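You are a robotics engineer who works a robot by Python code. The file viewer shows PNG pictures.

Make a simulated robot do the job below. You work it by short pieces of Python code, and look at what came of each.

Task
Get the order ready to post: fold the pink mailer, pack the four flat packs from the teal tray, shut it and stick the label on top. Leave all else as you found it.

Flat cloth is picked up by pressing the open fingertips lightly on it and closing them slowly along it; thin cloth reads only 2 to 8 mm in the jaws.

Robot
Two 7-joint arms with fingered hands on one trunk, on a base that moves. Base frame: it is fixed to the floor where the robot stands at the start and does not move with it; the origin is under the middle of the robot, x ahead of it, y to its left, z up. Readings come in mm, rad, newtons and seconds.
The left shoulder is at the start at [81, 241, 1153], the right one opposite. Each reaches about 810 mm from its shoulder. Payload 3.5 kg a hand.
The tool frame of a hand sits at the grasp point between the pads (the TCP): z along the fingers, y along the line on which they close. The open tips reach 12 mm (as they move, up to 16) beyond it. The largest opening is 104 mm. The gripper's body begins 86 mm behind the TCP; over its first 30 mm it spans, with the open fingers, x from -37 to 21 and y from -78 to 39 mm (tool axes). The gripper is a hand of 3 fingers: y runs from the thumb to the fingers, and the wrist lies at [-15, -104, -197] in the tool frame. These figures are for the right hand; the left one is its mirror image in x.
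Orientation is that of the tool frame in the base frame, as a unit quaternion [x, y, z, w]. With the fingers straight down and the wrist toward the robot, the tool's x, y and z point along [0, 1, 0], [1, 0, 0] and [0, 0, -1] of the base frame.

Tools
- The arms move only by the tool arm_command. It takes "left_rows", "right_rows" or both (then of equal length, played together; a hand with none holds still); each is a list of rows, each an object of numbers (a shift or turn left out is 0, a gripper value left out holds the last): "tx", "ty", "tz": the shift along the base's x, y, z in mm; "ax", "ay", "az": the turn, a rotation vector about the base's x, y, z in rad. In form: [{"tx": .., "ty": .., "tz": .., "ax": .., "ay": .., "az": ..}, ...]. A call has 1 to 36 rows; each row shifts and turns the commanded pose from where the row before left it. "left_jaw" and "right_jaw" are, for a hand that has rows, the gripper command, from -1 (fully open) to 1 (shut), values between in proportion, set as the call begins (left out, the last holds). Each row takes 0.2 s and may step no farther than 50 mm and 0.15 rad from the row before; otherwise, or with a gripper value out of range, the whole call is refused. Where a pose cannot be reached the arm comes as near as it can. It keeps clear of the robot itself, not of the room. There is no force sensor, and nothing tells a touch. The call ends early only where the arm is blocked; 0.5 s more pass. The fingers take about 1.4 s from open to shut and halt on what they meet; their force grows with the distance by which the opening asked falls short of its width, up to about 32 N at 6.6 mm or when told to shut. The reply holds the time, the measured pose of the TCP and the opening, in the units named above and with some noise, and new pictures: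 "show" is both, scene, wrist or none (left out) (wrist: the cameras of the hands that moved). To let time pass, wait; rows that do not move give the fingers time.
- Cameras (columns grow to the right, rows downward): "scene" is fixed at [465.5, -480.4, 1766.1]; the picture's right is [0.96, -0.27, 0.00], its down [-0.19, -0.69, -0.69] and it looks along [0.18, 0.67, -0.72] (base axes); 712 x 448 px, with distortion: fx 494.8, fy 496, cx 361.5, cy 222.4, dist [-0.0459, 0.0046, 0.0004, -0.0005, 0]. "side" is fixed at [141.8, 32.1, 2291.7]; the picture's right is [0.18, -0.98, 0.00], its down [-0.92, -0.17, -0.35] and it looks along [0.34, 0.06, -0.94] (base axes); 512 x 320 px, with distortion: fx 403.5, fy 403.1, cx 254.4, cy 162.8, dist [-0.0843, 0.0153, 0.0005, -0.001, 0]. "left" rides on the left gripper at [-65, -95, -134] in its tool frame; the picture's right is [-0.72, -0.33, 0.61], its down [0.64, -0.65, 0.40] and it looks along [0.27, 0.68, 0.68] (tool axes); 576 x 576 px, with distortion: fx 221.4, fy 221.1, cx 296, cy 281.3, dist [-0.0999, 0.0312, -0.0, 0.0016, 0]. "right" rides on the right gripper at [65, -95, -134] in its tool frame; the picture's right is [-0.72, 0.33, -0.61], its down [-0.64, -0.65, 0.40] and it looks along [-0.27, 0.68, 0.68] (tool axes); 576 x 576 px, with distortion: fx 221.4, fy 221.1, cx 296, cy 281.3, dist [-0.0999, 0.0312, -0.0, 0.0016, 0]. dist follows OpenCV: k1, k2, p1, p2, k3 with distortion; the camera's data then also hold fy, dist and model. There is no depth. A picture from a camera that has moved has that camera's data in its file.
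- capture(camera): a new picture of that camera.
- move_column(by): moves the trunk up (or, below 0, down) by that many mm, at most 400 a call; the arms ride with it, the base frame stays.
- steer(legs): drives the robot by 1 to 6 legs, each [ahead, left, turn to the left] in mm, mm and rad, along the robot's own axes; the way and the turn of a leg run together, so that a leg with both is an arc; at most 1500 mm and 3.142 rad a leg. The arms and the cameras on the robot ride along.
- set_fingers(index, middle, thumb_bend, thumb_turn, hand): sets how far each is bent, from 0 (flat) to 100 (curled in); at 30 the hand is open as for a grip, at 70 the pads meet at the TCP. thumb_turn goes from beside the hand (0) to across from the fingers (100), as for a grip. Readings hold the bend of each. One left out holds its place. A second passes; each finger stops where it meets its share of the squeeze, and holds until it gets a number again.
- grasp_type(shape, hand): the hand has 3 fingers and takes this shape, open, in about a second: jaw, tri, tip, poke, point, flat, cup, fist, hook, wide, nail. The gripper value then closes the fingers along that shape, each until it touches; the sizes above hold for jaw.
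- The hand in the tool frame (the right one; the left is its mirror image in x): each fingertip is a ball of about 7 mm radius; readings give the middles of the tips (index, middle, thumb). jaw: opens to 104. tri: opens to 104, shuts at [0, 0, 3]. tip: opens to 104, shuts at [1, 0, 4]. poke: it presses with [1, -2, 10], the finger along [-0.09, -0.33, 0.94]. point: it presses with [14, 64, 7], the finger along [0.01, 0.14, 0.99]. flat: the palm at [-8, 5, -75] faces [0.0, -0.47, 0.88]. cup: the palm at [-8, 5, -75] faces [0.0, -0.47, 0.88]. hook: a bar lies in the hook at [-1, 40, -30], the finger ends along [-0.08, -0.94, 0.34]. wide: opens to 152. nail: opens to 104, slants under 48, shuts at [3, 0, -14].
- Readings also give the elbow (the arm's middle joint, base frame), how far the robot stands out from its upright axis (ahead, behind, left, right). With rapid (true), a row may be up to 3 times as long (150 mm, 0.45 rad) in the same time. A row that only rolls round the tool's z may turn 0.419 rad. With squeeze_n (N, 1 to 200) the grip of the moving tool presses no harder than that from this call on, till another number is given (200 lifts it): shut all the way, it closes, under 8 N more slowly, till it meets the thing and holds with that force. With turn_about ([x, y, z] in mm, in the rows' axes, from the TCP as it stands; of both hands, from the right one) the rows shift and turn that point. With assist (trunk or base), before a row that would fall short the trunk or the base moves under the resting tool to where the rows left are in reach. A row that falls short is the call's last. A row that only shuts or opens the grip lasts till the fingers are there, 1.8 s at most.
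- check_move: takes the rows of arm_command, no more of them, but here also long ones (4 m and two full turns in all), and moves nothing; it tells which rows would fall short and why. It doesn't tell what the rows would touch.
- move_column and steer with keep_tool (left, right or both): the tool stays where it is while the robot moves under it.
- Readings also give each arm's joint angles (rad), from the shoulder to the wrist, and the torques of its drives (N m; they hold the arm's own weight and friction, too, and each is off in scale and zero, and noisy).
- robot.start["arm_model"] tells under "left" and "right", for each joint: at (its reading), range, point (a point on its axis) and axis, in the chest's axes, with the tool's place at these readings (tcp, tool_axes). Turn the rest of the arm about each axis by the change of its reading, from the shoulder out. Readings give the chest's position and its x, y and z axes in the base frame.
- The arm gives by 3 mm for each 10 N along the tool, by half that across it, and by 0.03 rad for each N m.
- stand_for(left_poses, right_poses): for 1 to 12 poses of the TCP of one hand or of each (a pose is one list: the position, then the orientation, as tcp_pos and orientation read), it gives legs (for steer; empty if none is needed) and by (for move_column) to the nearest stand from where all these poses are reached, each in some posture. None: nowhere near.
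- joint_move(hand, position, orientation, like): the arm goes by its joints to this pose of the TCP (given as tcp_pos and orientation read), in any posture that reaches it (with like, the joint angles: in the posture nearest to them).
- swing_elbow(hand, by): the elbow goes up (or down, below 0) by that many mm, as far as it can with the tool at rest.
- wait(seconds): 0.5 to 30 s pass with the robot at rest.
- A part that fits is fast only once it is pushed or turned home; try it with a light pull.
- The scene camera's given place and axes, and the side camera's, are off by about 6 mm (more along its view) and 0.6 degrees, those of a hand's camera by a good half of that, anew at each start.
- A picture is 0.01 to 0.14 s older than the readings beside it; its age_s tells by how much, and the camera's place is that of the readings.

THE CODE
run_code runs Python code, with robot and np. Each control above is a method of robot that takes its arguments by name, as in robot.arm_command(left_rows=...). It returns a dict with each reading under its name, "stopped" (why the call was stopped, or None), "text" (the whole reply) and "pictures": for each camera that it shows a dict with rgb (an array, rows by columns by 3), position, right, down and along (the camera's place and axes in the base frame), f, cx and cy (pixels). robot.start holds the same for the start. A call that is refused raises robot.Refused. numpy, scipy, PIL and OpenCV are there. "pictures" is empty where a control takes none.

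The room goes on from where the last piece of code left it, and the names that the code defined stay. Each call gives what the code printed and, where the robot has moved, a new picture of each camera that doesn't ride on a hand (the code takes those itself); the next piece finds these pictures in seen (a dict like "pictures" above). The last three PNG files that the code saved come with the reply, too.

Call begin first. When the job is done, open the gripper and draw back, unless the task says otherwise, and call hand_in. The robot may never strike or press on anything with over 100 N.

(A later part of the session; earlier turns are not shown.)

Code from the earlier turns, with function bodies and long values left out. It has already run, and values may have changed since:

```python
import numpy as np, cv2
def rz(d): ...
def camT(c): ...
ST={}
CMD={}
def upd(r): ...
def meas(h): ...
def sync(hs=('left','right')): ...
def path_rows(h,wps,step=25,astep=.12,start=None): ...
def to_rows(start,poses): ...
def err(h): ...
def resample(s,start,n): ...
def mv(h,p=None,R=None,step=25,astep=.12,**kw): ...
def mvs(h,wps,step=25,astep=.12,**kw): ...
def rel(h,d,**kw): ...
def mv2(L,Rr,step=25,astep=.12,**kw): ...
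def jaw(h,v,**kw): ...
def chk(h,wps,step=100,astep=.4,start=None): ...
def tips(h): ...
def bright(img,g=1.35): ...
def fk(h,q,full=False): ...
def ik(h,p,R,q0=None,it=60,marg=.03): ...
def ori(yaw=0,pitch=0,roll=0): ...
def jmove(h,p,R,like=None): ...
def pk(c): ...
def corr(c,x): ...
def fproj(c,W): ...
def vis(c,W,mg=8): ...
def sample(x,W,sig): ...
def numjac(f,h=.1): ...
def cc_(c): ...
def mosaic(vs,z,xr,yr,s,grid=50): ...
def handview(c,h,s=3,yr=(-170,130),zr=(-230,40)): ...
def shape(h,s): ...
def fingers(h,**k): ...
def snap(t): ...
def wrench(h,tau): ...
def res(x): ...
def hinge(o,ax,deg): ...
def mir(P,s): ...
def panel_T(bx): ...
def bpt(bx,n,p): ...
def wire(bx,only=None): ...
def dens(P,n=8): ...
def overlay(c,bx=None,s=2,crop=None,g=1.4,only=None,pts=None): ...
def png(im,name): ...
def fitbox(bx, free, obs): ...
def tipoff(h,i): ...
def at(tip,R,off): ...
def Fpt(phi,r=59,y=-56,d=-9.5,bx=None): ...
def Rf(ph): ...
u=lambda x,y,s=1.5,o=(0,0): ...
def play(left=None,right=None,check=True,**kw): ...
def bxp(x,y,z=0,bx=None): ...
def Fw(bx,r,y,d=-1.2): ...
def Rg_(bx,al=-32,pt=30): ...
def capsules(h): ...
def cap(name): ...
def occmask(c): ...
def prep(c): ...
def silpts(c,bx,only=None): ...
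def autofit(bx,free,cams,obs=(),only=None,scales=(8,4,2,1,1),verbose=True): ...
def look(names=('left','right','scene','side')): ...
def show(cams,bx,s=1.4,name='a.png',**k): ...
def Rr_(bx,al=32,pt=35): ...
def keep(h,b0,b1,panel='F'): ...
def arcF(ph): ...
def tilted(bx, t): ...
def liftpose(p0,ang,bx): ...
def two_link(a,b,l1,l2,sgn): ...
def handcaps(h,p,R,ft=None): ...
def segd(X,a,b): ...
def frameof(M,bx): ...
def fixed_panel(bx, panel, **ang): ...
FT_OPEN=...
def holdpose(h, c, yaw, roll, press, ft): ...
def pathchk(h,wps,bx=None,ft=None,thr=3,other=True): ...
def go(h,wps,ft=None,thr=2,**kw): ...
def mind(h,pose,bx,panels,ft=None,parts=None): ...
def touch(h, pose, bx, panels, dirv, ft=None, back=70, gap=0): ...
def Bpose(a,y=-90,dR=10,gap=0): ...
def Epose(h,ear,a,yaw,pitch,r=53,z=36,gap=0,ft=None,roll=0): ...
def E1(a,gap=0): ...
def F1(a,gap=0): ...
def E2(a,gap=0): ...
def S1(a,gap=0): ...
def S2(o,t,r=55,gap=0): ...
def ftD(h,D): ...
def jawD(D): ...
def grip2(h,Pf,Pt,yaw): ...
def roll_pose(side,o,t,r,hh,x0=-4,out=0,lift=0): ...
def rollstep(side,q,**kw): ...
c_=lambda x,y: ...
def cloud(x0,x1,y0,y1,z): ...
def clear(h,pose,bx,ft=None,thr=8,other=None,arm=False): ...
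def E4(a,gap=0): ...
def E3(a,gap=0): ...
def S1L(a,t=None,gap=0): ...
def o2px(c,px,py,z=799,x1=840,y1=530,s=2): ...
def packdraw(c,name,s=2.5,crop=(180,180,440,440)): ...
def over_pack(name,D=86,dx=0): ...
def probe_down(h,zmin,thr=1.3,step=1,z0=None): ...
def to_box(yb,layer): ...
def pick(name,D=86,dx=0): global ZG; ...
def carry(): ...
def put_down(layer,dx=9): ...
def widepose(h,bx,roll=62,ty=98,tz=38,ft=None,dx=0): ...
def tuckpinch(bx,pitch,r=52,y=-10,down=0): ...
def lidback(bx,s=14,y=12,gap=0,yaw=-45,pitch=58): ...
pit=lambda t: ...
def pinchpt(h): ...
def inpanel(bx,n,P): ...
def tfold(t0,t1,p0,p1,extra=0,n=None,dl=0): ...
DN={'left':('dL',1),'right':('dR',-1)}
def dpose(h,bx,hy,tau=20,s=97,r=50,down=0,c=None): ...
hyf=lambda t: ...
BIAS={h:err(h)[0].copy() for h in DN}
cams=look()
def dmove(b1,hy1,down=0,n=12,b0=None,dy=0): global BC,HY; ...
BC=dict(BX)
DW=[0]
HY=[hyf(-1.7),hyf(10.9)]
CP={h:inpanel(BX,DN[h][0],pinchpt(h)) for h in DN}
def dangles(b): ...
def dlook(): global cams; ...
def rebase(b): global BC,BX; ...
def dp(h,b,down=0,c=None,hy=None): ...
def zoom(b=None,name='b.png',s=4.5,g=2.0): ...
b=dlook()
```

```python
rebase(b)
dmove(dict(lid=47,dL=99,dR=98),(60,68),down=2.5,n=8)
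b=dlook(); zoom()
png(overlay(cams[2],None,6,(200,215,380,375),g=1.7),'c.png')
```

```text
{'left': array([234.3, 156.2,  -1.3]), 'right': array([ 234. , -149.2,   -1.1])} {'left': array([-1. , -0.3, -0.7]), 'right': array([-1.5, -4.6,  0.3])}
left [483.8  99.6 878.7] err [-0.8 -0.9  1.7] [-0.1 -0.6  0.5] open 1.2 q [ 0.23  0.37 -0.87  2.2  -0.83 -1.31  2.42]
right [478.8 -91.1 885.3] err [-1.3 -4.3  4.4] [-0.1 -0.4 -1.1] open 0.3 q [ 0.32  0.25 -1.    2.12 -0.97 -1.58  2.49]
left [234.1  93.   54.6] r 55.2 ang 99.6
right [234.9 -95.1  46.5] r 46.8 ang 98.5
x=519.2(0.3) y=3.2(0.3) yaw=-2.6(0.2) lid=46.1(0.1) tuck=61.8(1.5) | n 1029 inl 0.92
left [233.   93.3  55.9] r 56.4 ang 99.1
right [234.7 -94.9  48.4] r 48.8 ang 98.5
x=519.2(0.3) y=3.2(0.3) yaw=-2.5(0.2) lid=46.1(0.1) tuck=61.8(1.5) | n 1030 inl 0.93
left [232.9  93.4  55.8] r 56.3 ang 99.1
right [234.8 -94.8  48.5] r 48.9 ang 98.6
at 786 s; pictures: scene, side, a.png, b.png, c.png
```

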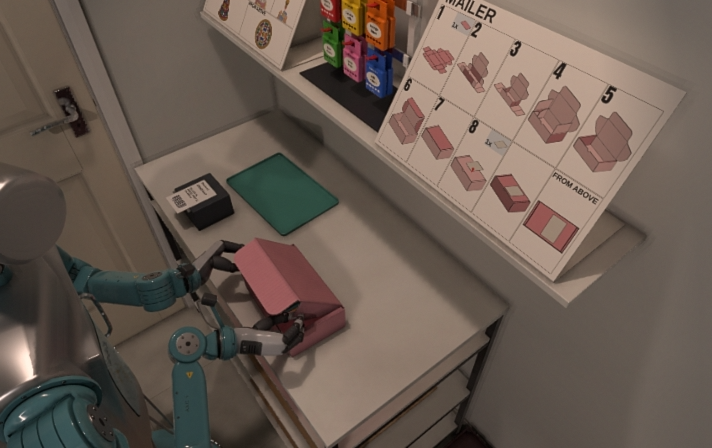

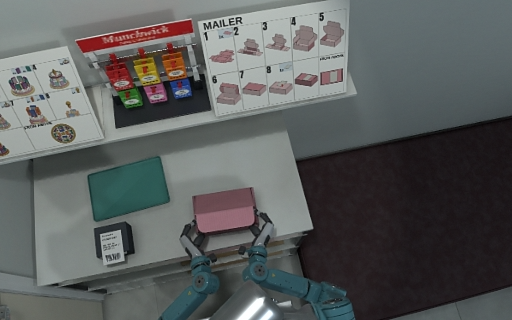

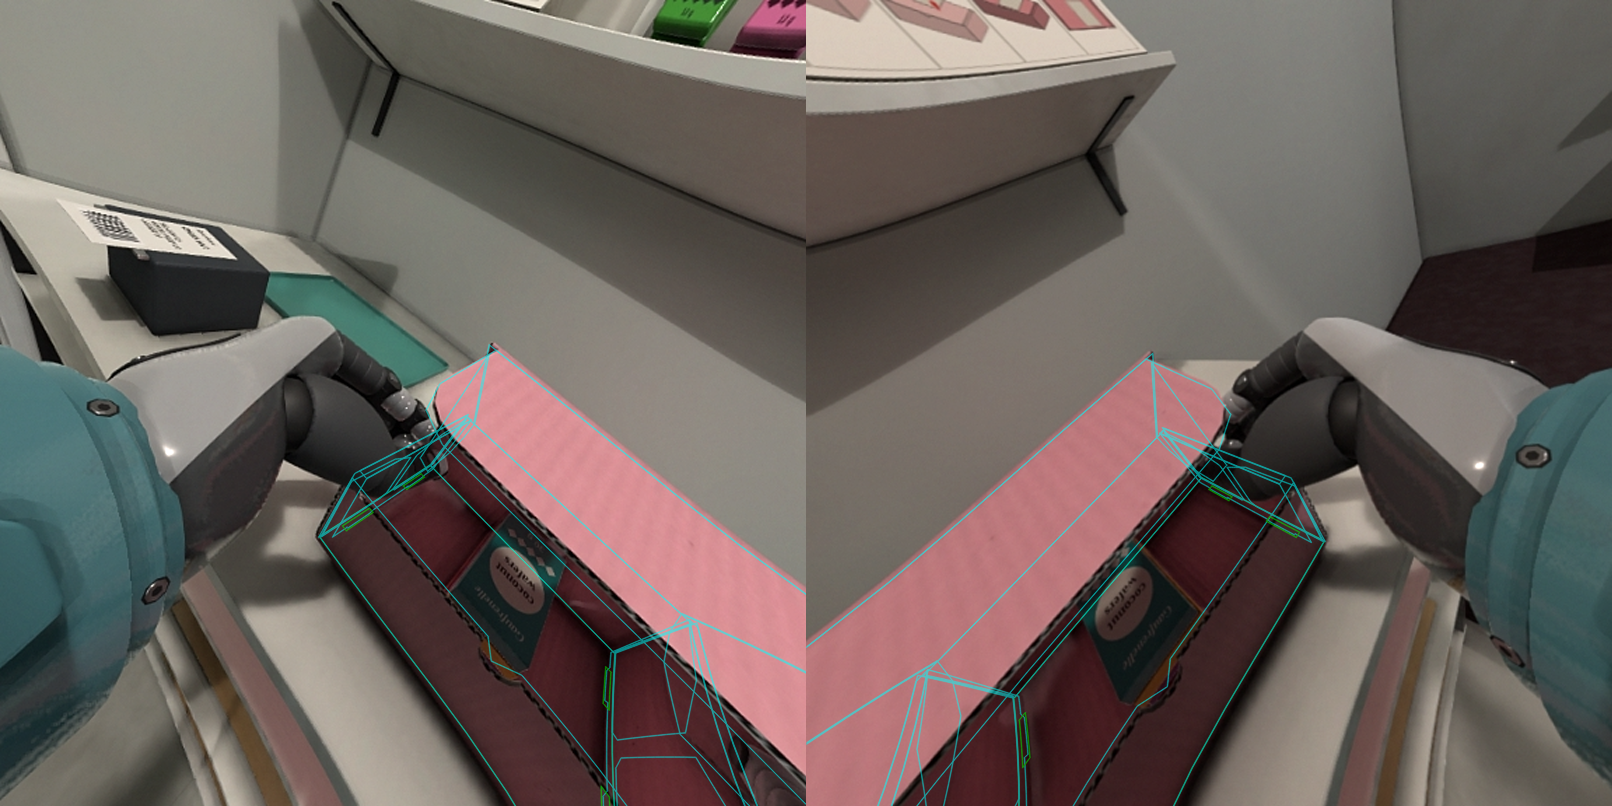

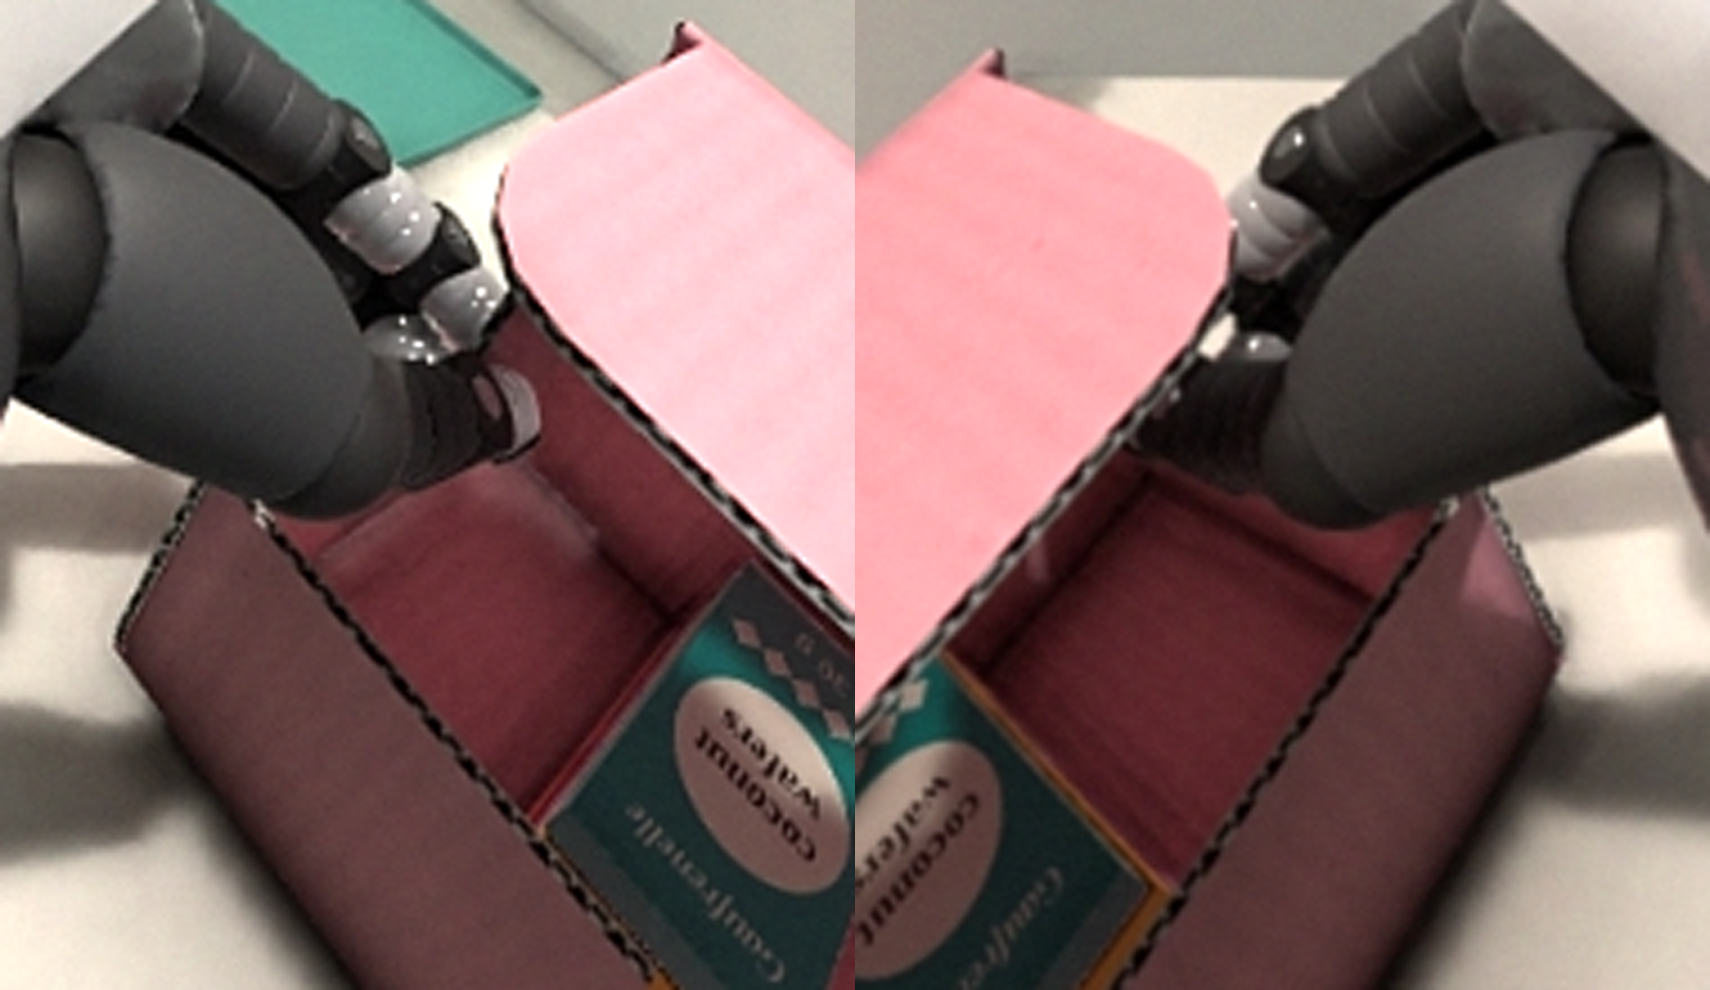

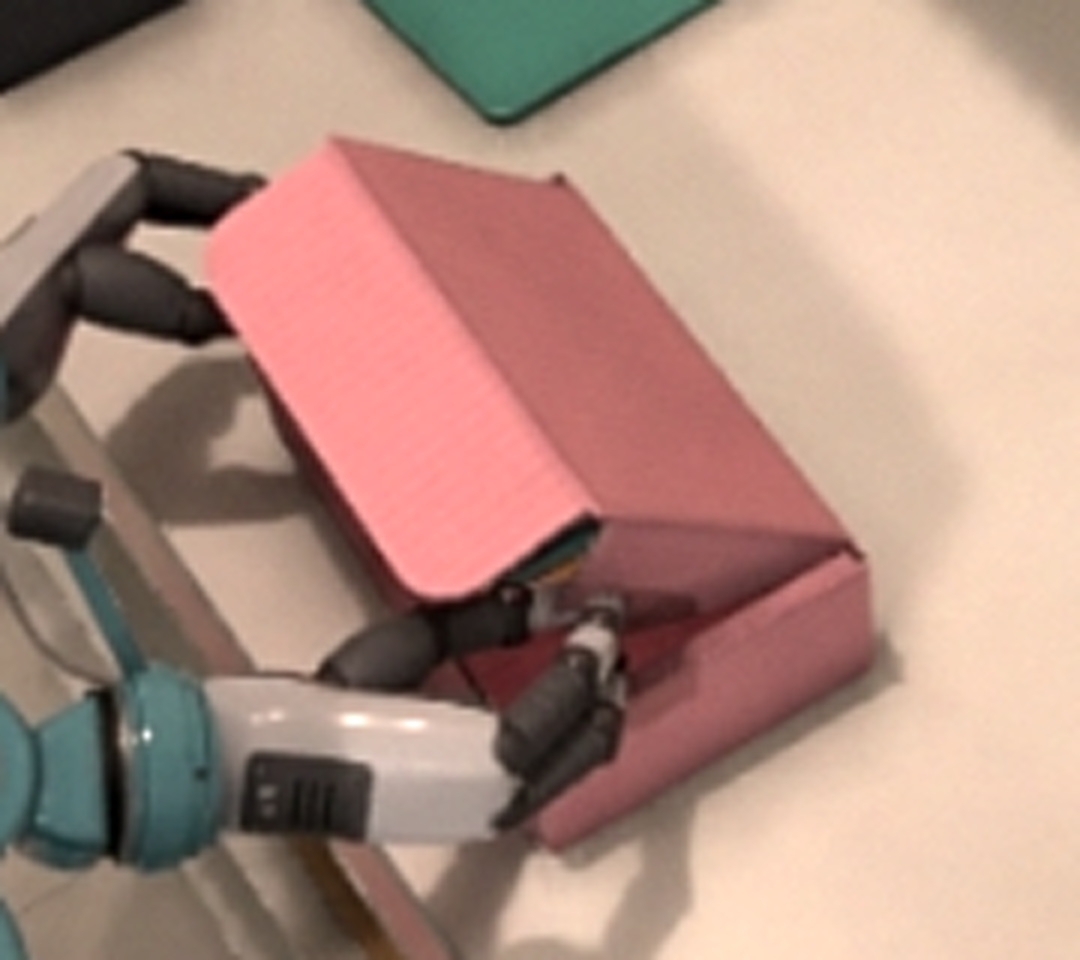

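```python
rebase(b)
dmove(dict(dL=92,dR=93),(60,68),down=2.5,n=5)
print(dangles(BC) and '')
BX=dict(BC,dL=90,dR=92,tuck=60)
play(left=[CMD['left']],left_jaw=jawD(30),squeeze_n=200)
upd(robot.wait(seconds=.5)); print(ST['left_fingertips'],err('left'),err('right'))
p,R=CMD['left']
wp=[(p-R[:,2]*20+(0,4,0),R),(p-R[:,2]*35+(0,30,0),R),((480,200,930),ori(25,0,-60))]
print('\n'.join(pathchk('left',wp,ft=ftD('left',30),thr=3)))
cams=look(); b=autofit(BX,['x','y','yaw','lid','tuck'],cams); show(cams,b)
```

```text
{'left': array([232.9, 157.3,  -1.3]), 'right': array([ 234.8, -149.9,   -1.1])} {'left': array([-0.8, -0.9, -0.7]), 'right': array([-1.2, -4.3,  1.9])}
left [484.4 106.6 876.9] err [-0.1 -0.9  0.3] [-0.  -0.4  0.5] open 0.5 q [ 0.22  0.39 -0.86  2.21 -0.82 -1.29  2.43]
right [479.7 -95.8 882.6] err [ 0.1 -4.3  2. ] [-0.1 -0.6 -0.7] open 0.3 q [ 0.32  0.28 -1.01  2.13 -0.95 -1.58  2.5 ]
left [231.4 100.3  56.8] r 56.8 ang 92.0
right [232.2 -99.4  49.7] r 49.8 ang 93.1

left [483.1 105.7 874.2] err [-1.4 -1.8 -2.4] [-0.2 -0.2 -0.1] open 17.2 q [ 0.22  0.4  -0.86  2.21 -0.81 -1.29  2.43]
[[-5.8, 16.3, 4.0], [11.0, 15.4, 4.2], [0.4, -15.3, 3.0]] (array([-1.2, -1.6, -2.1]), array([-0.1, -0.2, -0.1])) (array([-1.1, -1.8,  2. ]), array([ 0.1, -0.4, -0.2]))
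  1/12 [477. 114. 880.]: thT/dL:-0
  2/12 [469. 121. 884.]: thT/dL:1
x=519.2(0.3) y=9.2(0.3) yaw=-2.0(0.3) lid=45.8(0.1) tuck=61.8(1.9) | n 1010 inl 0.89
at 790 s; pictures: scene, side, a.png
```

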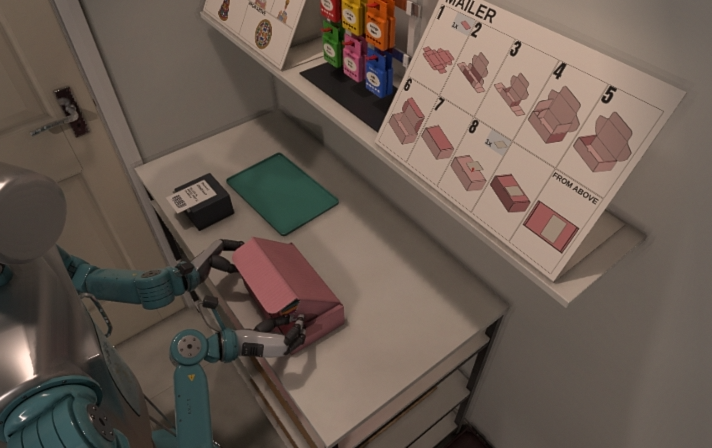

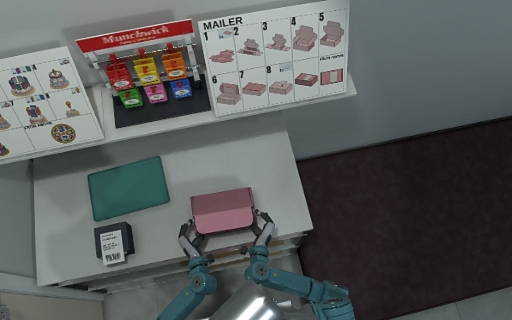

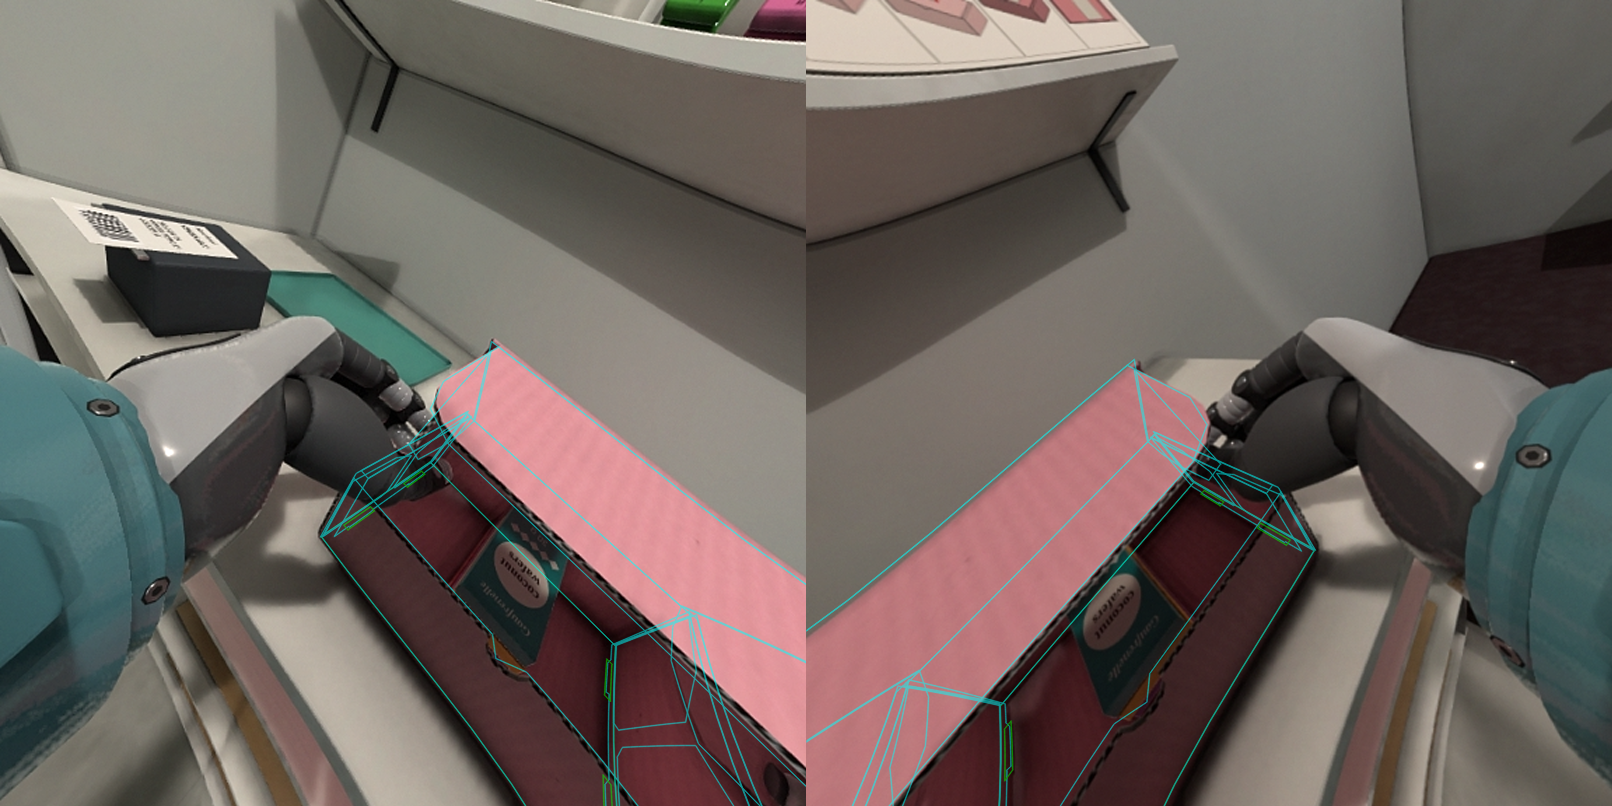

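```python
BX=dict(b,dL=90,dR=90)
p,R=CMD['left']
wp=[(p+(-14,3,5),R),(p+(-26,18,10),R),(p+(-28,45,16),R),((490,215,935),ori(22,0,-58))]
print('\n'.join(pathchk('left',wp,ft=ftD('left',30),thr=3)))
go('left',wp,ft=ftD('left',30),thr=-2,step=10)
shape('left','point'); offL=np.array(ST['left_fingertips'][0]); print(offL)
cams=look(); b=autofit(BX,['x','y','yaw','lid','tuck'],cams); show(cams,b); BX=b
RL=ori(-60,15)
def lidtop(bx,s=105,y=45,gap=0,R=RL,off=None): return at(bpt(bx,'lid',(140+s,y,-2.3-7-gap)),R,offL if off is None else off)
wp=[((500,200,990),ori(-30,10,-20)),lidtop(BX,gap=40),lidtop(BX,gap=3)]
print('\n'.join(pathchk('left',wp,thr=3))); chk('left',wp);
```

```text
1/14 [477. 109. 879.]: idxT/dL:-1 midT/sL:1 midT/dL:2 midT/oL:2
  2/14 [470. 111. 882.]: idxT/dL:0
left [489.2 212.1 934.5] err [-0.8 -2.9 -0.5] [-0.3 -0.1  0.3] open 15.5 q [ 0.47  1.32 -0.69  2.29  0.28 -0.5   2.18]
[-13.9  66.5  -1.9]
x=513.4(0.3) y=17.7(0.4) yaw=1.4(0.2) lid=46.2(0.1) tuck=57.7(1.9) | n 1374 inl 0.90
  22/23 [500. 125. 923.]: th1/lid:3 th1/tuck:3
  23/23 [493. 125. 916.]: th1/lid:-6 th1/tuck:-6 thT/lid:-2 thT/tuck:-2 th1/dL:3
left every row is in reach
left fingertips at the last pose, as now bent (base frame): [[452.0, 249.0, 934.0], [400.0, 319.0, 966.0], [420.0, 269.0, 950.0]]
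at 795 s; pictures: scene, side, a.png
```

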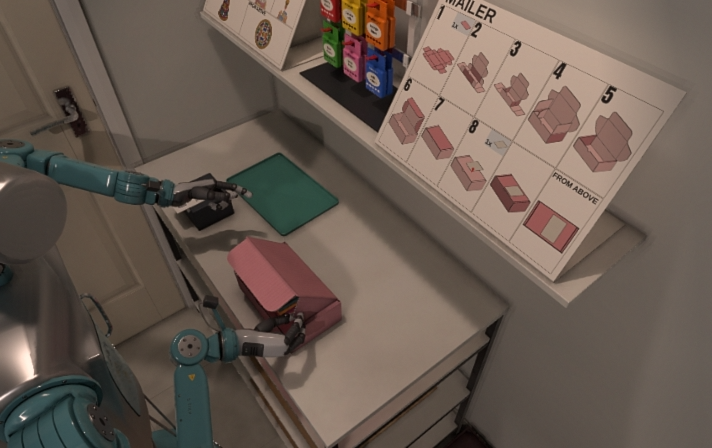

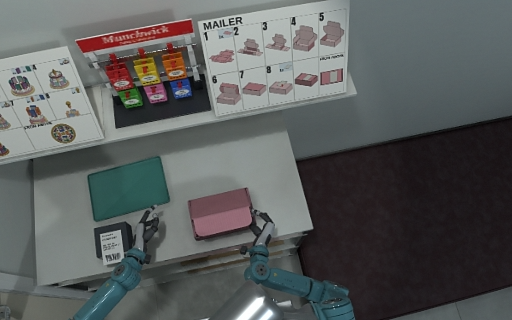

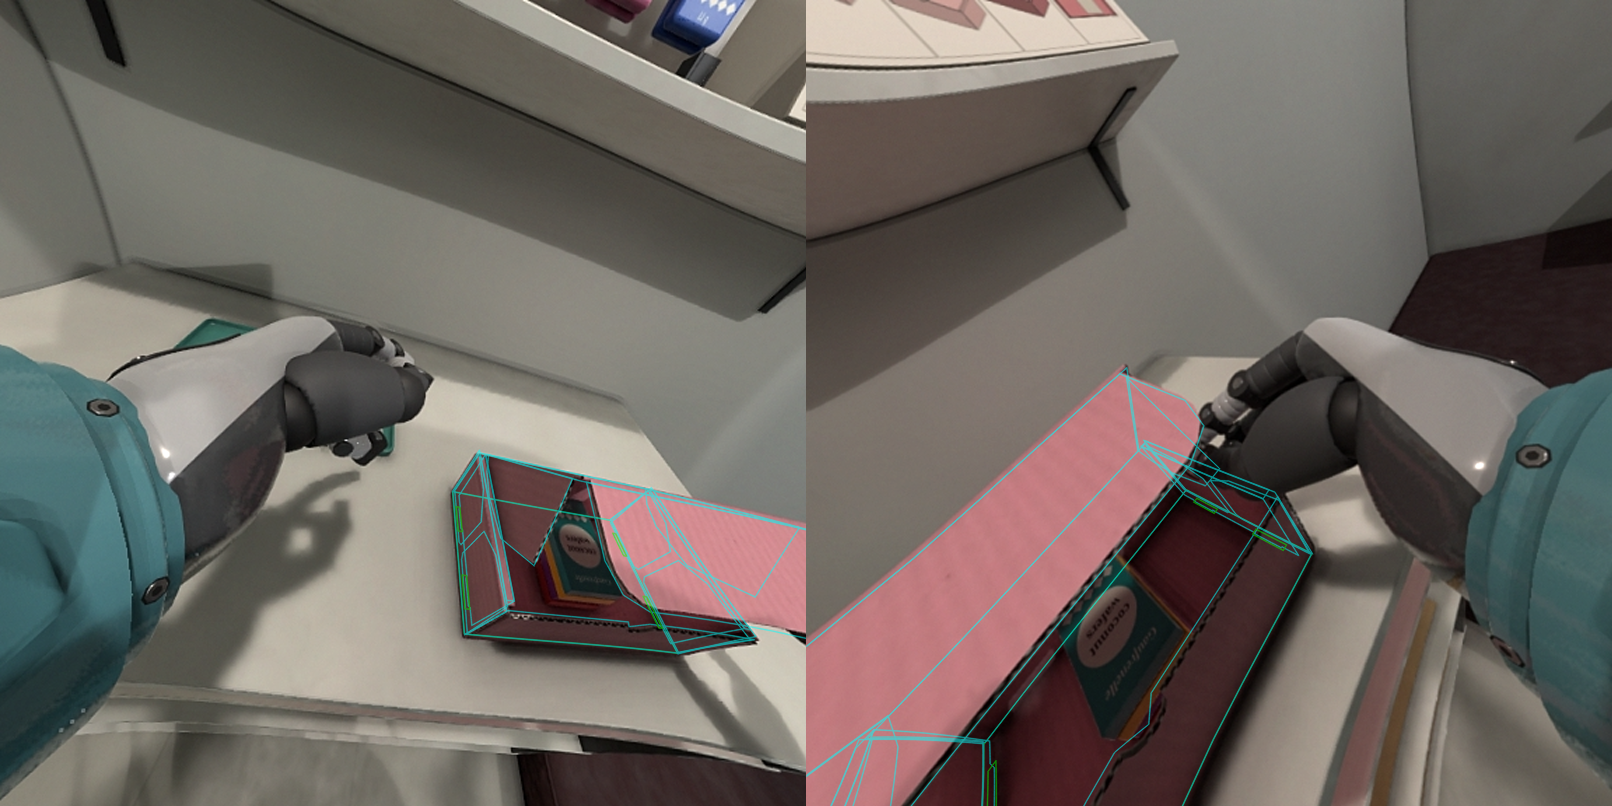

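```python
c=inpanel(b,'lid',pinchpt('right')); print(c, ST['right_fingertips'],ST['right_opening'],err('right'))
print([inpanel(b,'lid',t).round(1) for t in tips('right')])
png(np.hstack([overlay(cams[2],None,6,(215,225,365,365),g=1.7),overlay(cams[2],b,6,(215,225,365,365),g=1.7)]),'a.png')
png(np.hstack([overlay(cams[0],None,3,(300,290,576,500),g=2.2),overlay(cams[1],None,3,(200,240,420,450),g=2.2)]),'b.png')
```

```text
[ 232.6 -108.4   50. ] [[9.5, 2.8, 3.9], [-10.9, 2.3, 3.5], [2.9, -9.9, 2.1]] 0.3 (array([ 0.7, -1.1,  1.9]), array([ 0.1, -0.2, -0.1]))
[array([ 235. , -109.7,   40.5]), array([ 227.7, -111.9,   59.4]), array([237.2, -99.1,  50. ])]
at 795 s; pictures: a.png, b.png
```

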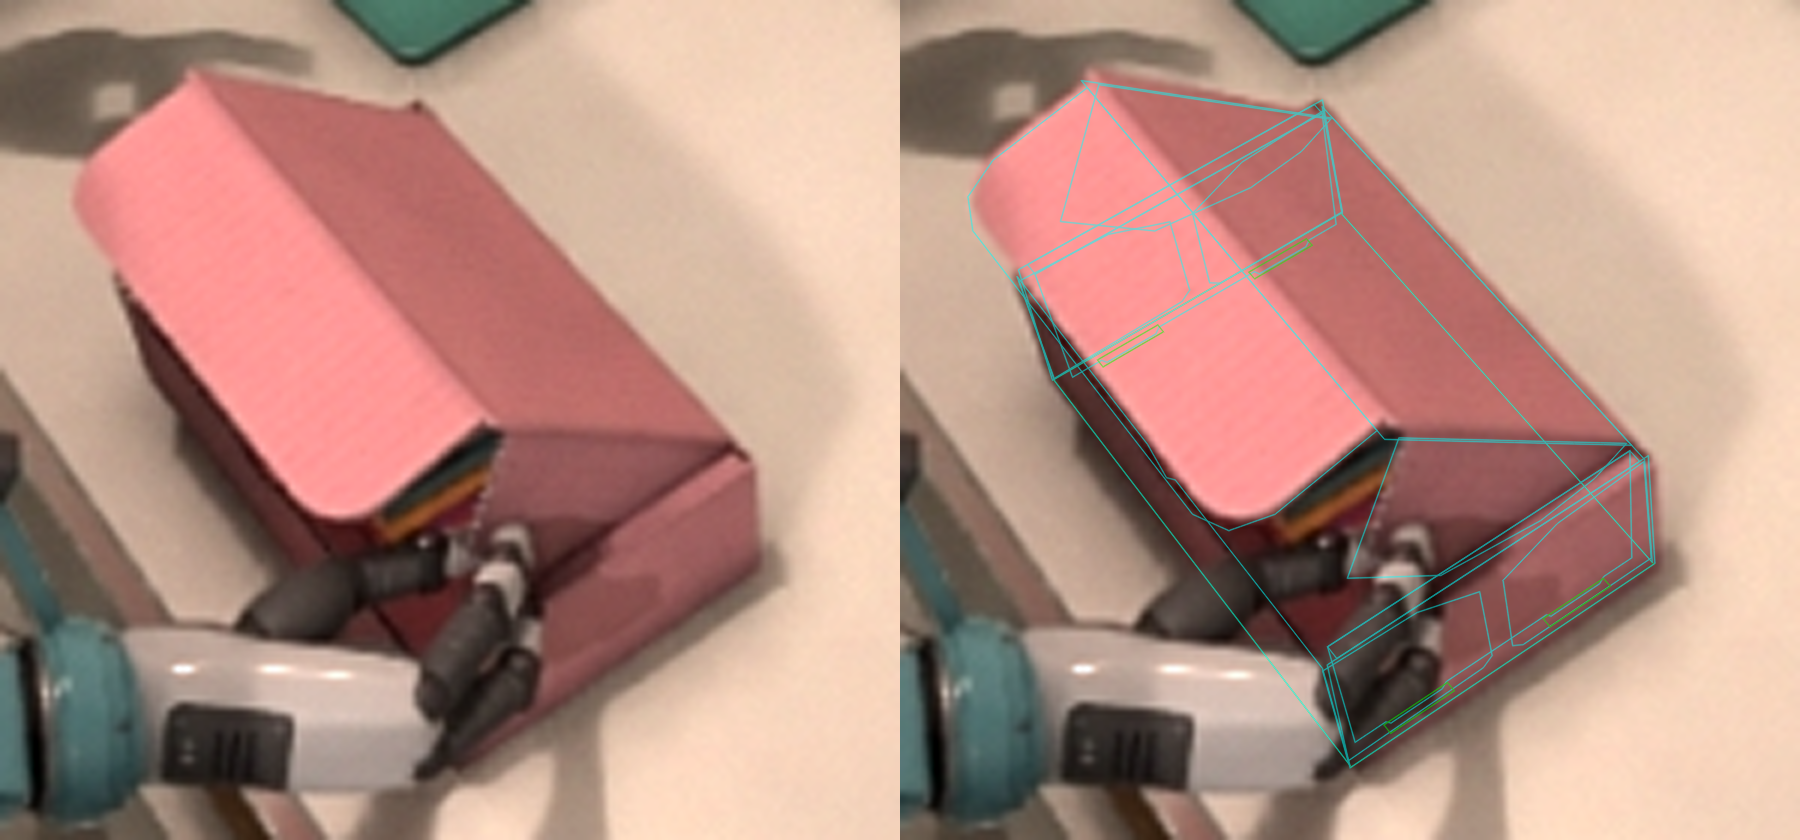

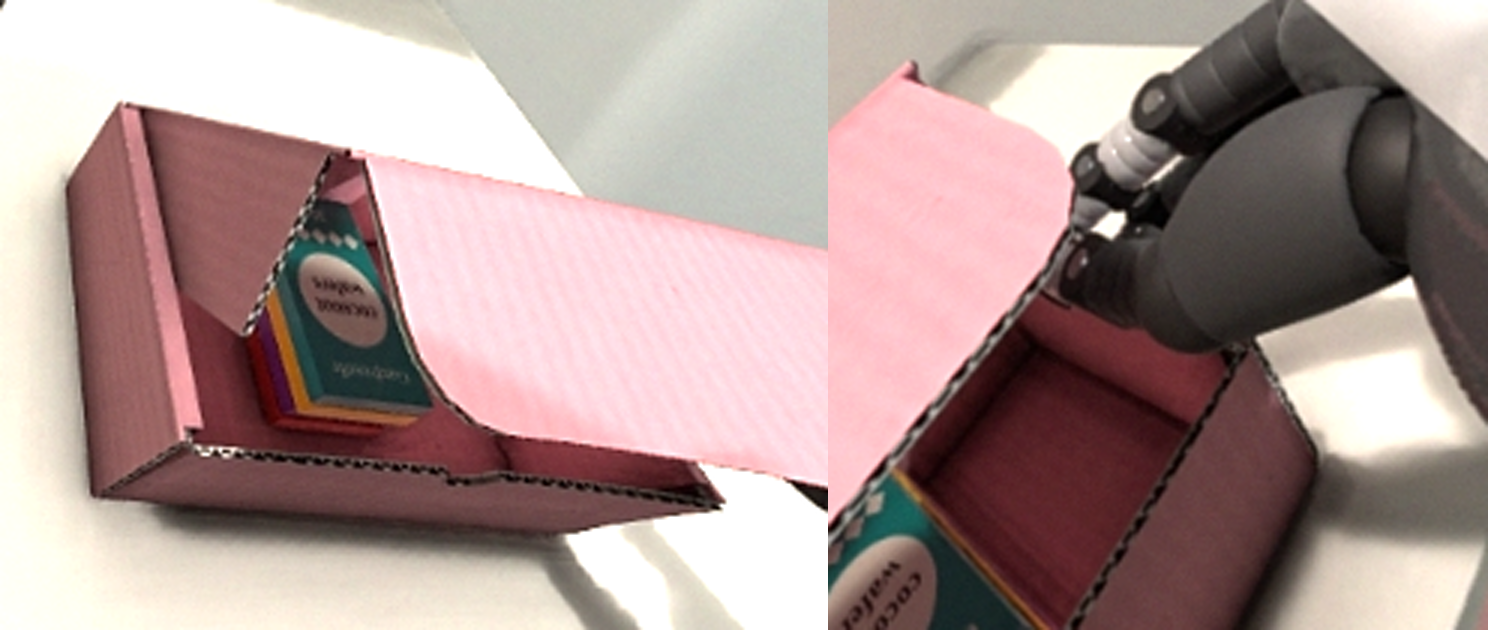

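```python
b2=autofit(b,['x','y','yaw','lid','tuck','z','roll','pitch'],cams)
for yaw,pitch,roll,s,y in[(-75,15,0,115,45),(-85,15,0,115,45),(-85,25,0,118,30),(-90,20,0,112,30),(-70,0,0,120,30),(-80,5,0,120,30),(-80,30,0,120,40)]:
    R=ori(yaw,pitch,roll); po=lidtop(BX,s,y,0,R); q,e=ik('left',*po); print(yaw,pitch,roll,s,y,round(e,3),q.round(1),clear('left',po,BX,thr=9,other=CMD['right']))
def backstop(bx,R,y=15,z=58,gap=0): return at(bxp(69.5+2.3+7+gap,y,z,bx),R,offL)
for yaw,pitch,roll in[(-90,20,0),(-80,20,0),(-90,40,0),(-80,40,0),(-85,55,0),(-75,10,0)]:
    R=ori(yaw,pitch,roll); po=backstop(BX,R); q,e=ik('left',*po); print('back',yaw,pitch,roll,round(e,3),q.round(1),clear('left',po,BX,thr=9))
```

```text
x=512.8(0.4) y=17.6(0.4) yaw=1.3(0.2) lid=46.4(0.4) tuck=50.9(1.5) z=781.6(0.5) roll=-0.4(0.2) pitch=1.9(0.4) | n 1442 inl 0.96
-75 15 0 115 45 0.0 [ 2.2  0.7 -2.5  1.8  0.1  0.4  1.5] th1/lid:0 idxT/lid:0 th1/tuck:1 thT/lid:3 thT/tuck:3 th1/dL:5 idx2/lid:7
-85 15 0 115 45 0.0 [ 2.2  0.6 -2.5  1.6  0.1  0.6  1.4] idxT/lid:0 th1/lid:7 thT/lid:7 idx2/lid:8 thT/tuck:8 th1/dL:8 th1/tuck:8
-85 25 0 118 30 0.0 [ 1.8  0.8 -2.1  1.6 -0.2  0.6  1.5] th1/lid:-1 idxT/lid:0 thT/lid:2 th1/tuck:2 th1/dL:3 thT/tuck:4 idx2/lid:7
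-90 20 0 112 30 0.0 [ 1.9  0.7 -2.2  1.5 -0.2  0.8  1.5] idxT/lid:0 th1/lid:6 thT/lid:7 idx2/lid:8
-70 0 0 120 30 0.0 [ 1.6  0.8 -1.4  1.9  1.6 -1.  -0.2] idxT/lid:0 idx2/lid:8
-80 5 0 120 30 0.0 [ 1.7  0.8 -1.6  1.8  1.9 -0.9 -0.6] idxT/lid:0 idx2/lid:8
-80 30 0 120 40 0.001 [ 1.7  0.9 -1.9  1.7 -0.3  0.6  1.5] th1/lid:-9 th1/dL:-7 thT/lid:-4 th1/tuck:-4 thT/tuck:-2 idxT/lid:0 thT/dL:6 idx2/lid:6
back -90 20 0 0.001 [ 1.6  0.3 -2.1  0.6 -0.1  1.1  1.3] thT/B:-3 thT/lid:-3 th1/B:-2 th1/lid:-2 idx2/B:1 idxT/B:1 idx2/lid:1 th1/dL:8
back -80 20 0 0.001 [ 1.7  0.4 -2.2  1.   0.1  0.7  1.3] th1/lid:-10 th1/B:-10 thT/lid:-6 thT/B:-6 th1/dL:-2 th1/sL:-1 th1/iL:-1 idx2/B:0
back -90 40 0 0.092 [ 1.3  0.1 -1.4  0.1 -0.3  1.5  1.1] thT/B:-3 th1/B:-2 idx2/B:1 idxT/B:1 idx2/lid:2 th1/oL:5 th0/oL:5 th1/eBL:6
back -80 40 0 0.001 [ 1.2  0.4 -1.4  0.7 -0.3  1.1  1.2] th1/B:-11 th1/oL:-11 th1/eBL:-10 th1/iL:-7 thT/B:-5 th0/oL:-5 th0/eBL:-4 th0/B:-3
back -85 55 0 0.141 [ 1.1  0.1 -0.9  0.1 -0.6  1.5  1. ] cam/TABLE:-14 wrist/TABLE:-12 th1/B:-7 palm/oL:-7 camarm/TABLE:-7 palm/B:-7 thT/B:-6 palm/eBL:-6
back -75 10 0 0.0 [ 1.9  0.4 -2.5  1.2  0.3  0.6  1.3] th1/lid:-8 thT/lid:-6 idx2/B:0 idx2/lid:0 thT/B:0 th1/B:1 idxT/B:1 th1/dL:6
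at 795 s; pictures: none, as the robot has not moved
```

```python
FO=FT_OPEN['left']
def lidtopJ(bx,R,s=105,y=25,gap=0):
    po=at(bpt(bx,'lid',(140+s,y,-9.3)),R,FO[0]); n=-panel_T(bx)['lid'][:3,2]
    po,_=touch('left',po,bx,['lid','tuck'],-n,ft=FO,gap=gap); return po
def backJ(bx,R,y=15,z=58,gap=0):
    po=at(bxp(79,y,z,bx),R,FO[0]); po,_=touch('left',po,bx,['lid','B'],-rz(bx['yaw'])[:,0],ft=FO,gap=gap); return po
for yaw,pitch,roll in[(-90,0,15),(-85,0,15),(-80,0,10),(-90,10,20),(-90,-10,15),(-80,10,0)]:
    R=ori(yaw,pitch,roll)
    for nm,po in(('top',lidtopJ(BX,R)),('back',backJ(BX,R))):
        q,e=ik('left',*po,q0=[1.3,.9,-1.1,1.7,1.7,-1.2,-.6]); print(nm,yaw,pitch,roll,round(e,3),q.round(1),clear('left',po,BX,FO,thr=9,other=CMD['right']))
print(ST['left_joint angles'])
```

```text
top -90 0 15 0.0 [ 1.4  0.7 -1.1  1.8  1.5 -1.1 -0.7] idxT/lid:0 idx2/lid:5
back -90 0 15 0.0 [ 1.3  0.5 -1.2  1.3  1.5 -1.  -1. ] idx2/B:0 idx2/lid:0 idxT/B:5
top -85 0 15 0.0 [ 1.4  0.7 -1.2  1.9  1.4 -1.1 -0.5] idxT/lid:0 idx2/lid:5
back -85 0 15 0.0 [ 1.3  0.5 -1.2  1.4  1.4 -1.  -0.9] idx2/B:0 idx2/lid:0 idxT/B:5
top -80 0 10 0.0 [ 1.4  0.7 -1.2  1.9  1.4 -1.1 -0.4] idxT/lid:0 idx2/lid:6
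back -80 0 10 0.0 [ 1.3  0.5 -1.2  1.4  1.5 -1.  -0.8] idx2/B:0 idx2/lid:0 idxT/B:4
top -90 10 20 0.0 [ 1.2  0.8 -1.1  1.8  1.6 -0.9 -0.9] idxT/lid:0 idx2/lid:4
back -90 10 20 0.001 [ 1.2  0.5 -1.1  1.3  1.7 -0.9 -1.3] idx2/B:0 idx2/lid:0 idxT/B:7
top -90 -10 15 0.0 [ 1.5  0.6 -1.2  1.8  1.4 -1.3 -0.5] idxT/lid:0 idx2/lid:5
back -90 -10 15 0.0 [ 1.4  0.4 -1.3  1.3  1.4 -1.1 -0.8] idx2/B:0 idx2/lid:0 idxT/B:5
top -80 10 0 0.001 [ 1.3  0.8 -1.1  1.7  1.7 -1.1 -0.6] idxT/lid:0 idx2/lid:7
back -80 10 0 0.0 [ 1.2  0.5 -1.1  1.2  1.7 -1.1 -1. ] idx2/B:0 idx2/lid:0 idxT/B:2 idxT/lid:8
[0.468, 1.323, -0.691, 2.293, 0.279, -0.503, 2.185]
at 795 s; pictures: none, as the robot has not moved
```

```python
RL=ori(-83,0,12)
go('left',[((510,250,1010),ori(15,0,-45))])
shape('left','jaw')
tgt=(np.array([530,220,1020.]),RL); q1,e=ik('left',*tgt,q0=[1.4,.9,-1.1,1.9,1.5,-1.1,-.5]); q0=np.array(ST['left_joint angles']); print(q0,q1,e)
for u in np.linspace(0,1,9):
    po=fk('left',q0+(q1-q0)*u); print(po[0].round(),clear('left',po,BX,FO,thr=30,other=CMD['right']))
```

```text
left [ 509.5  247.7 1009.8] err [-0.5 -2.3 -0.2] [ 0.1 -0.2  0.3] open 0.1 q [ 0.95  1.39 -0.76  2.2   1.15 -0.74  1.43]
[ 0.9  1.4 -0.8  2.2  1.2 -0.7  1.4] [ 1.5  0.9 -1.   1.7  1.8 -1.3 -0.8] 1.0039240188451744e-05
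[ 509.  247. 1010.] 
[ 514.  250. 1001.] 
[517. 250. 995.] 
[519. 248. 991.] 
[521. 246. 990.] 
[522. 242. 993.] 
[524. 236. 999.] 
[ 527.  229. 1008.] 
[ 530.  220. 1020.]
at 798 s; pictures: scene, side
```

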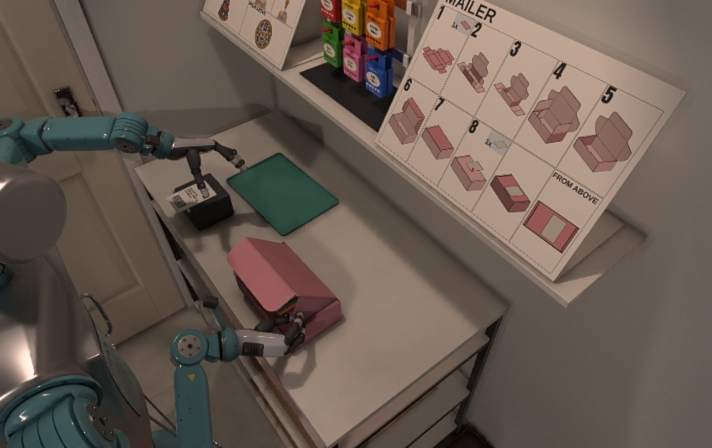

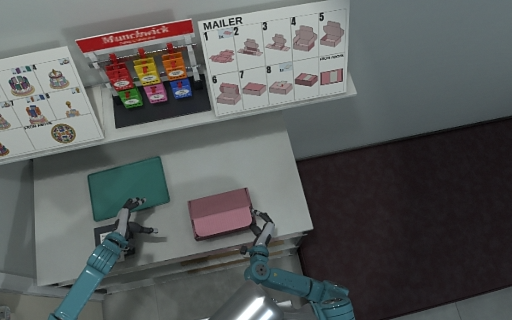

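```python
jmove('left',*tgt,like=q1)
go('left',[lidtopJ(BX,RL,s=100,y=15,gap=35),lidtopJ(BX,RL,s=100,y=15,gap=6)],ft=FO,step=15)
cams=look(); b=autofit(BX,['x','y','yaw','lid','tuck','pitch'],cams); show(cams,b)
print(inpanel(b,'lid',tips('left')[0]))
```

```text
left err [ 0.3 -0.6  1. ] [-0.1 -0.1 -0. ] [1.468, 0.93, -0.981, 1.719, 1.745, -1.342, -0.778]
left [516.7  90.7 937.1] err [-0.8  0.7 -0.3] [-0.1 -0.1 -0. ] open 103.2 q [ 1.38  0.69 -1.15  1.83  1.43 -1.14 -0.48]
x=509.5(0.5) y=17.1(0.5) yaw=2.7(0.2) lid=48.1(0.2) tuck=51.1(1.5) pitch=2.1(0.4) | n 986 inl 0.92
[239.9  19.  -15.8]
at 804 s; pictures: scene, side, a.png
```

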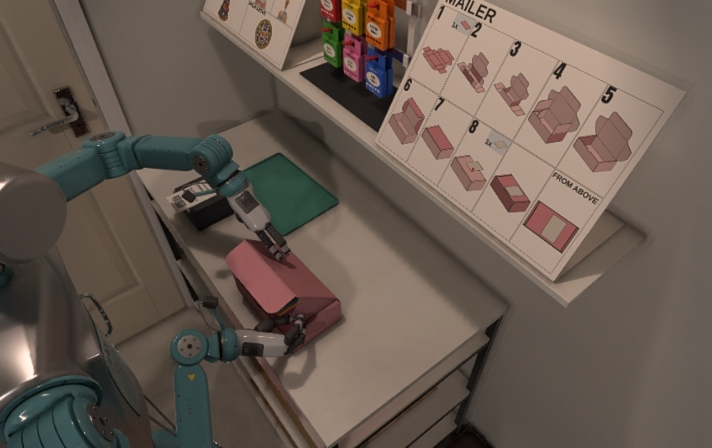

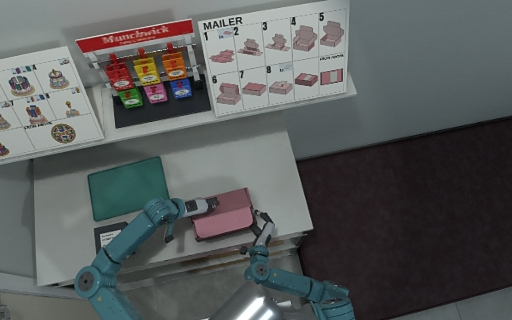

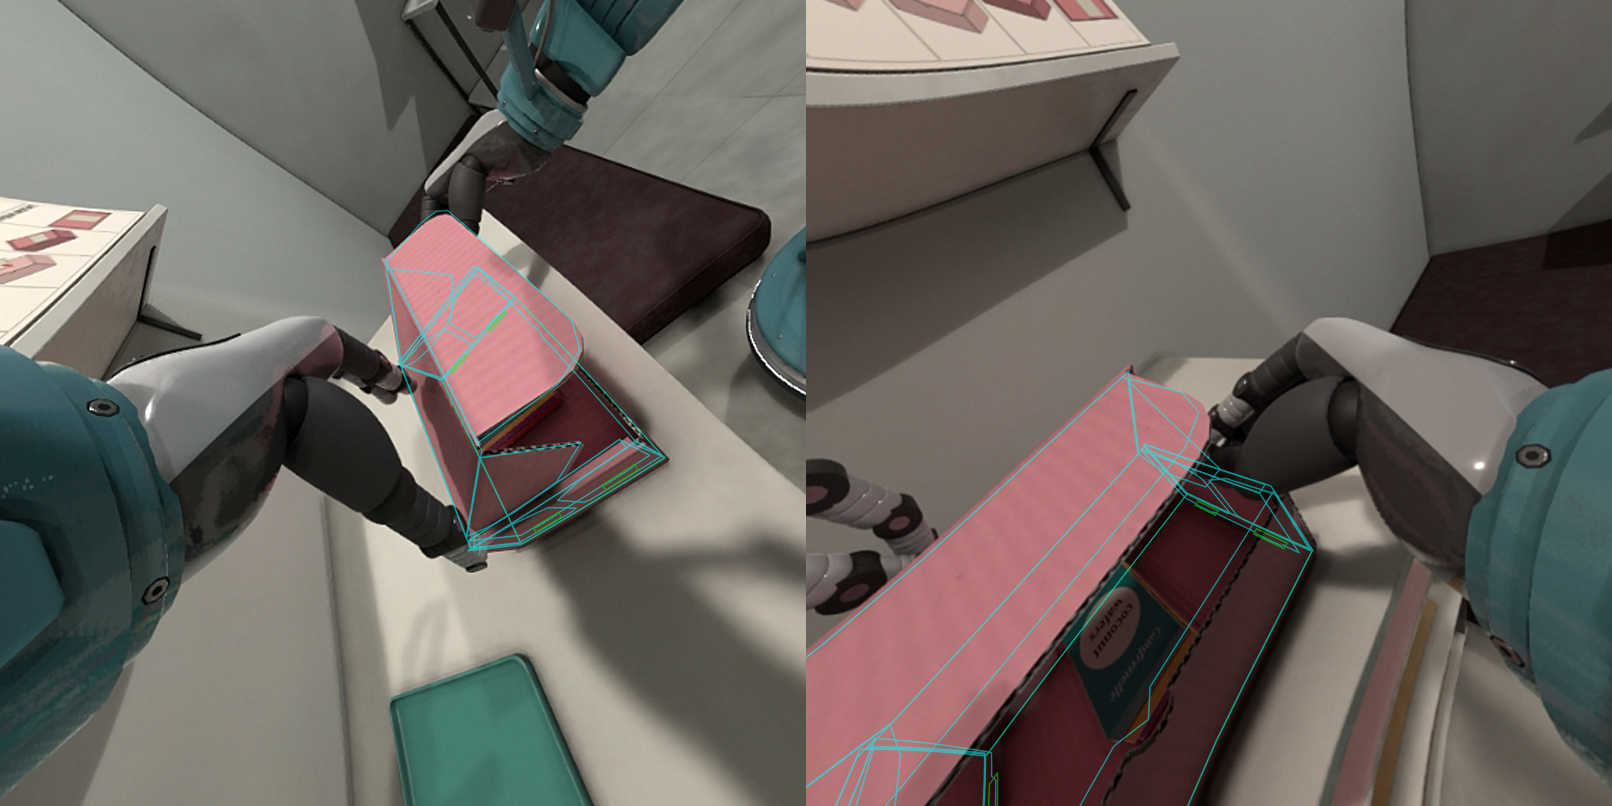

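```python
b=autofit(dict(b,pitch=0),['x','y','yaw','lid','tuck','F'],cams); BX=b
n=panel_T(BX)['lid'][:3,2]; g=-inpanel(BX,'lid',tips('left')[0])[2]-9.3; print(g)
rel('left',n*(g+.5),step=3)
play(right=[CMD['right']],right_jaw=jawD(30),squeeze_n=200); upd(robot.wait(seconds=.7))
p,R=CMD['right']; e=err('right')[0]
print([inpanel(BX,'lid',t).round(1) for t in tips('right')])
cams=look(); b=autofit(BX,['x','y','yaw','lid','tuck'],cams); show(cams,b); BX=b
print([inpanel(BX,'lid',t).round(1) for t in tips('right')])
wp=[(p+(-20,0,5),R),(p+(-34,-6,9),R),(p+(-34,-45,14),R),((490,-200,935),ori(-25,0,58))]
print('\n'.join(pathchk('right',wp,ft=ftD('right',30),thr=3)))
```

```text
x=511.1(0.3) y=15.7(0.4) yaw=2.8(0.2) lid=46.9(0.1) tuck=61.1(1.4) F=86.9(1.1) | n 1010 inl 0.85
6.912970080559784
left [512.4  90.5 932.6] err [-0.   0.7  0.6] [-0.1 -0.1 -0. ] open 103.2 q [ 1.36  0.7  -1.15  1.85  1.41 -1.13 -0.47]
right [480.2 -92.6 882.7] err [ 0.5 -1.1  2.1] [-0.  -0.2 -0. ] open 14.5 q [ 0.32  0.28 -1.01  2.13 -0.94 -1.57  2.5 ]
[array([ 232.4, -118.2,   40. ]), array([ 225.3, -121.4,   55.8]), array([237.3, -90.5,  52. ])]
x=511.2(0.3) y=15.9(0.3) yaw=2.6(0.2) lid=45.5(0.1) tuck=58.2(1.4) | n 1023 inl 0.87
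[array([ 231.1, -118.5,   42. ]), array([ 223.6, -121.7,   57.7]), array([235.8, -90.8,  54.2])]
at 807 s; pictures: scene, side, a.png
```

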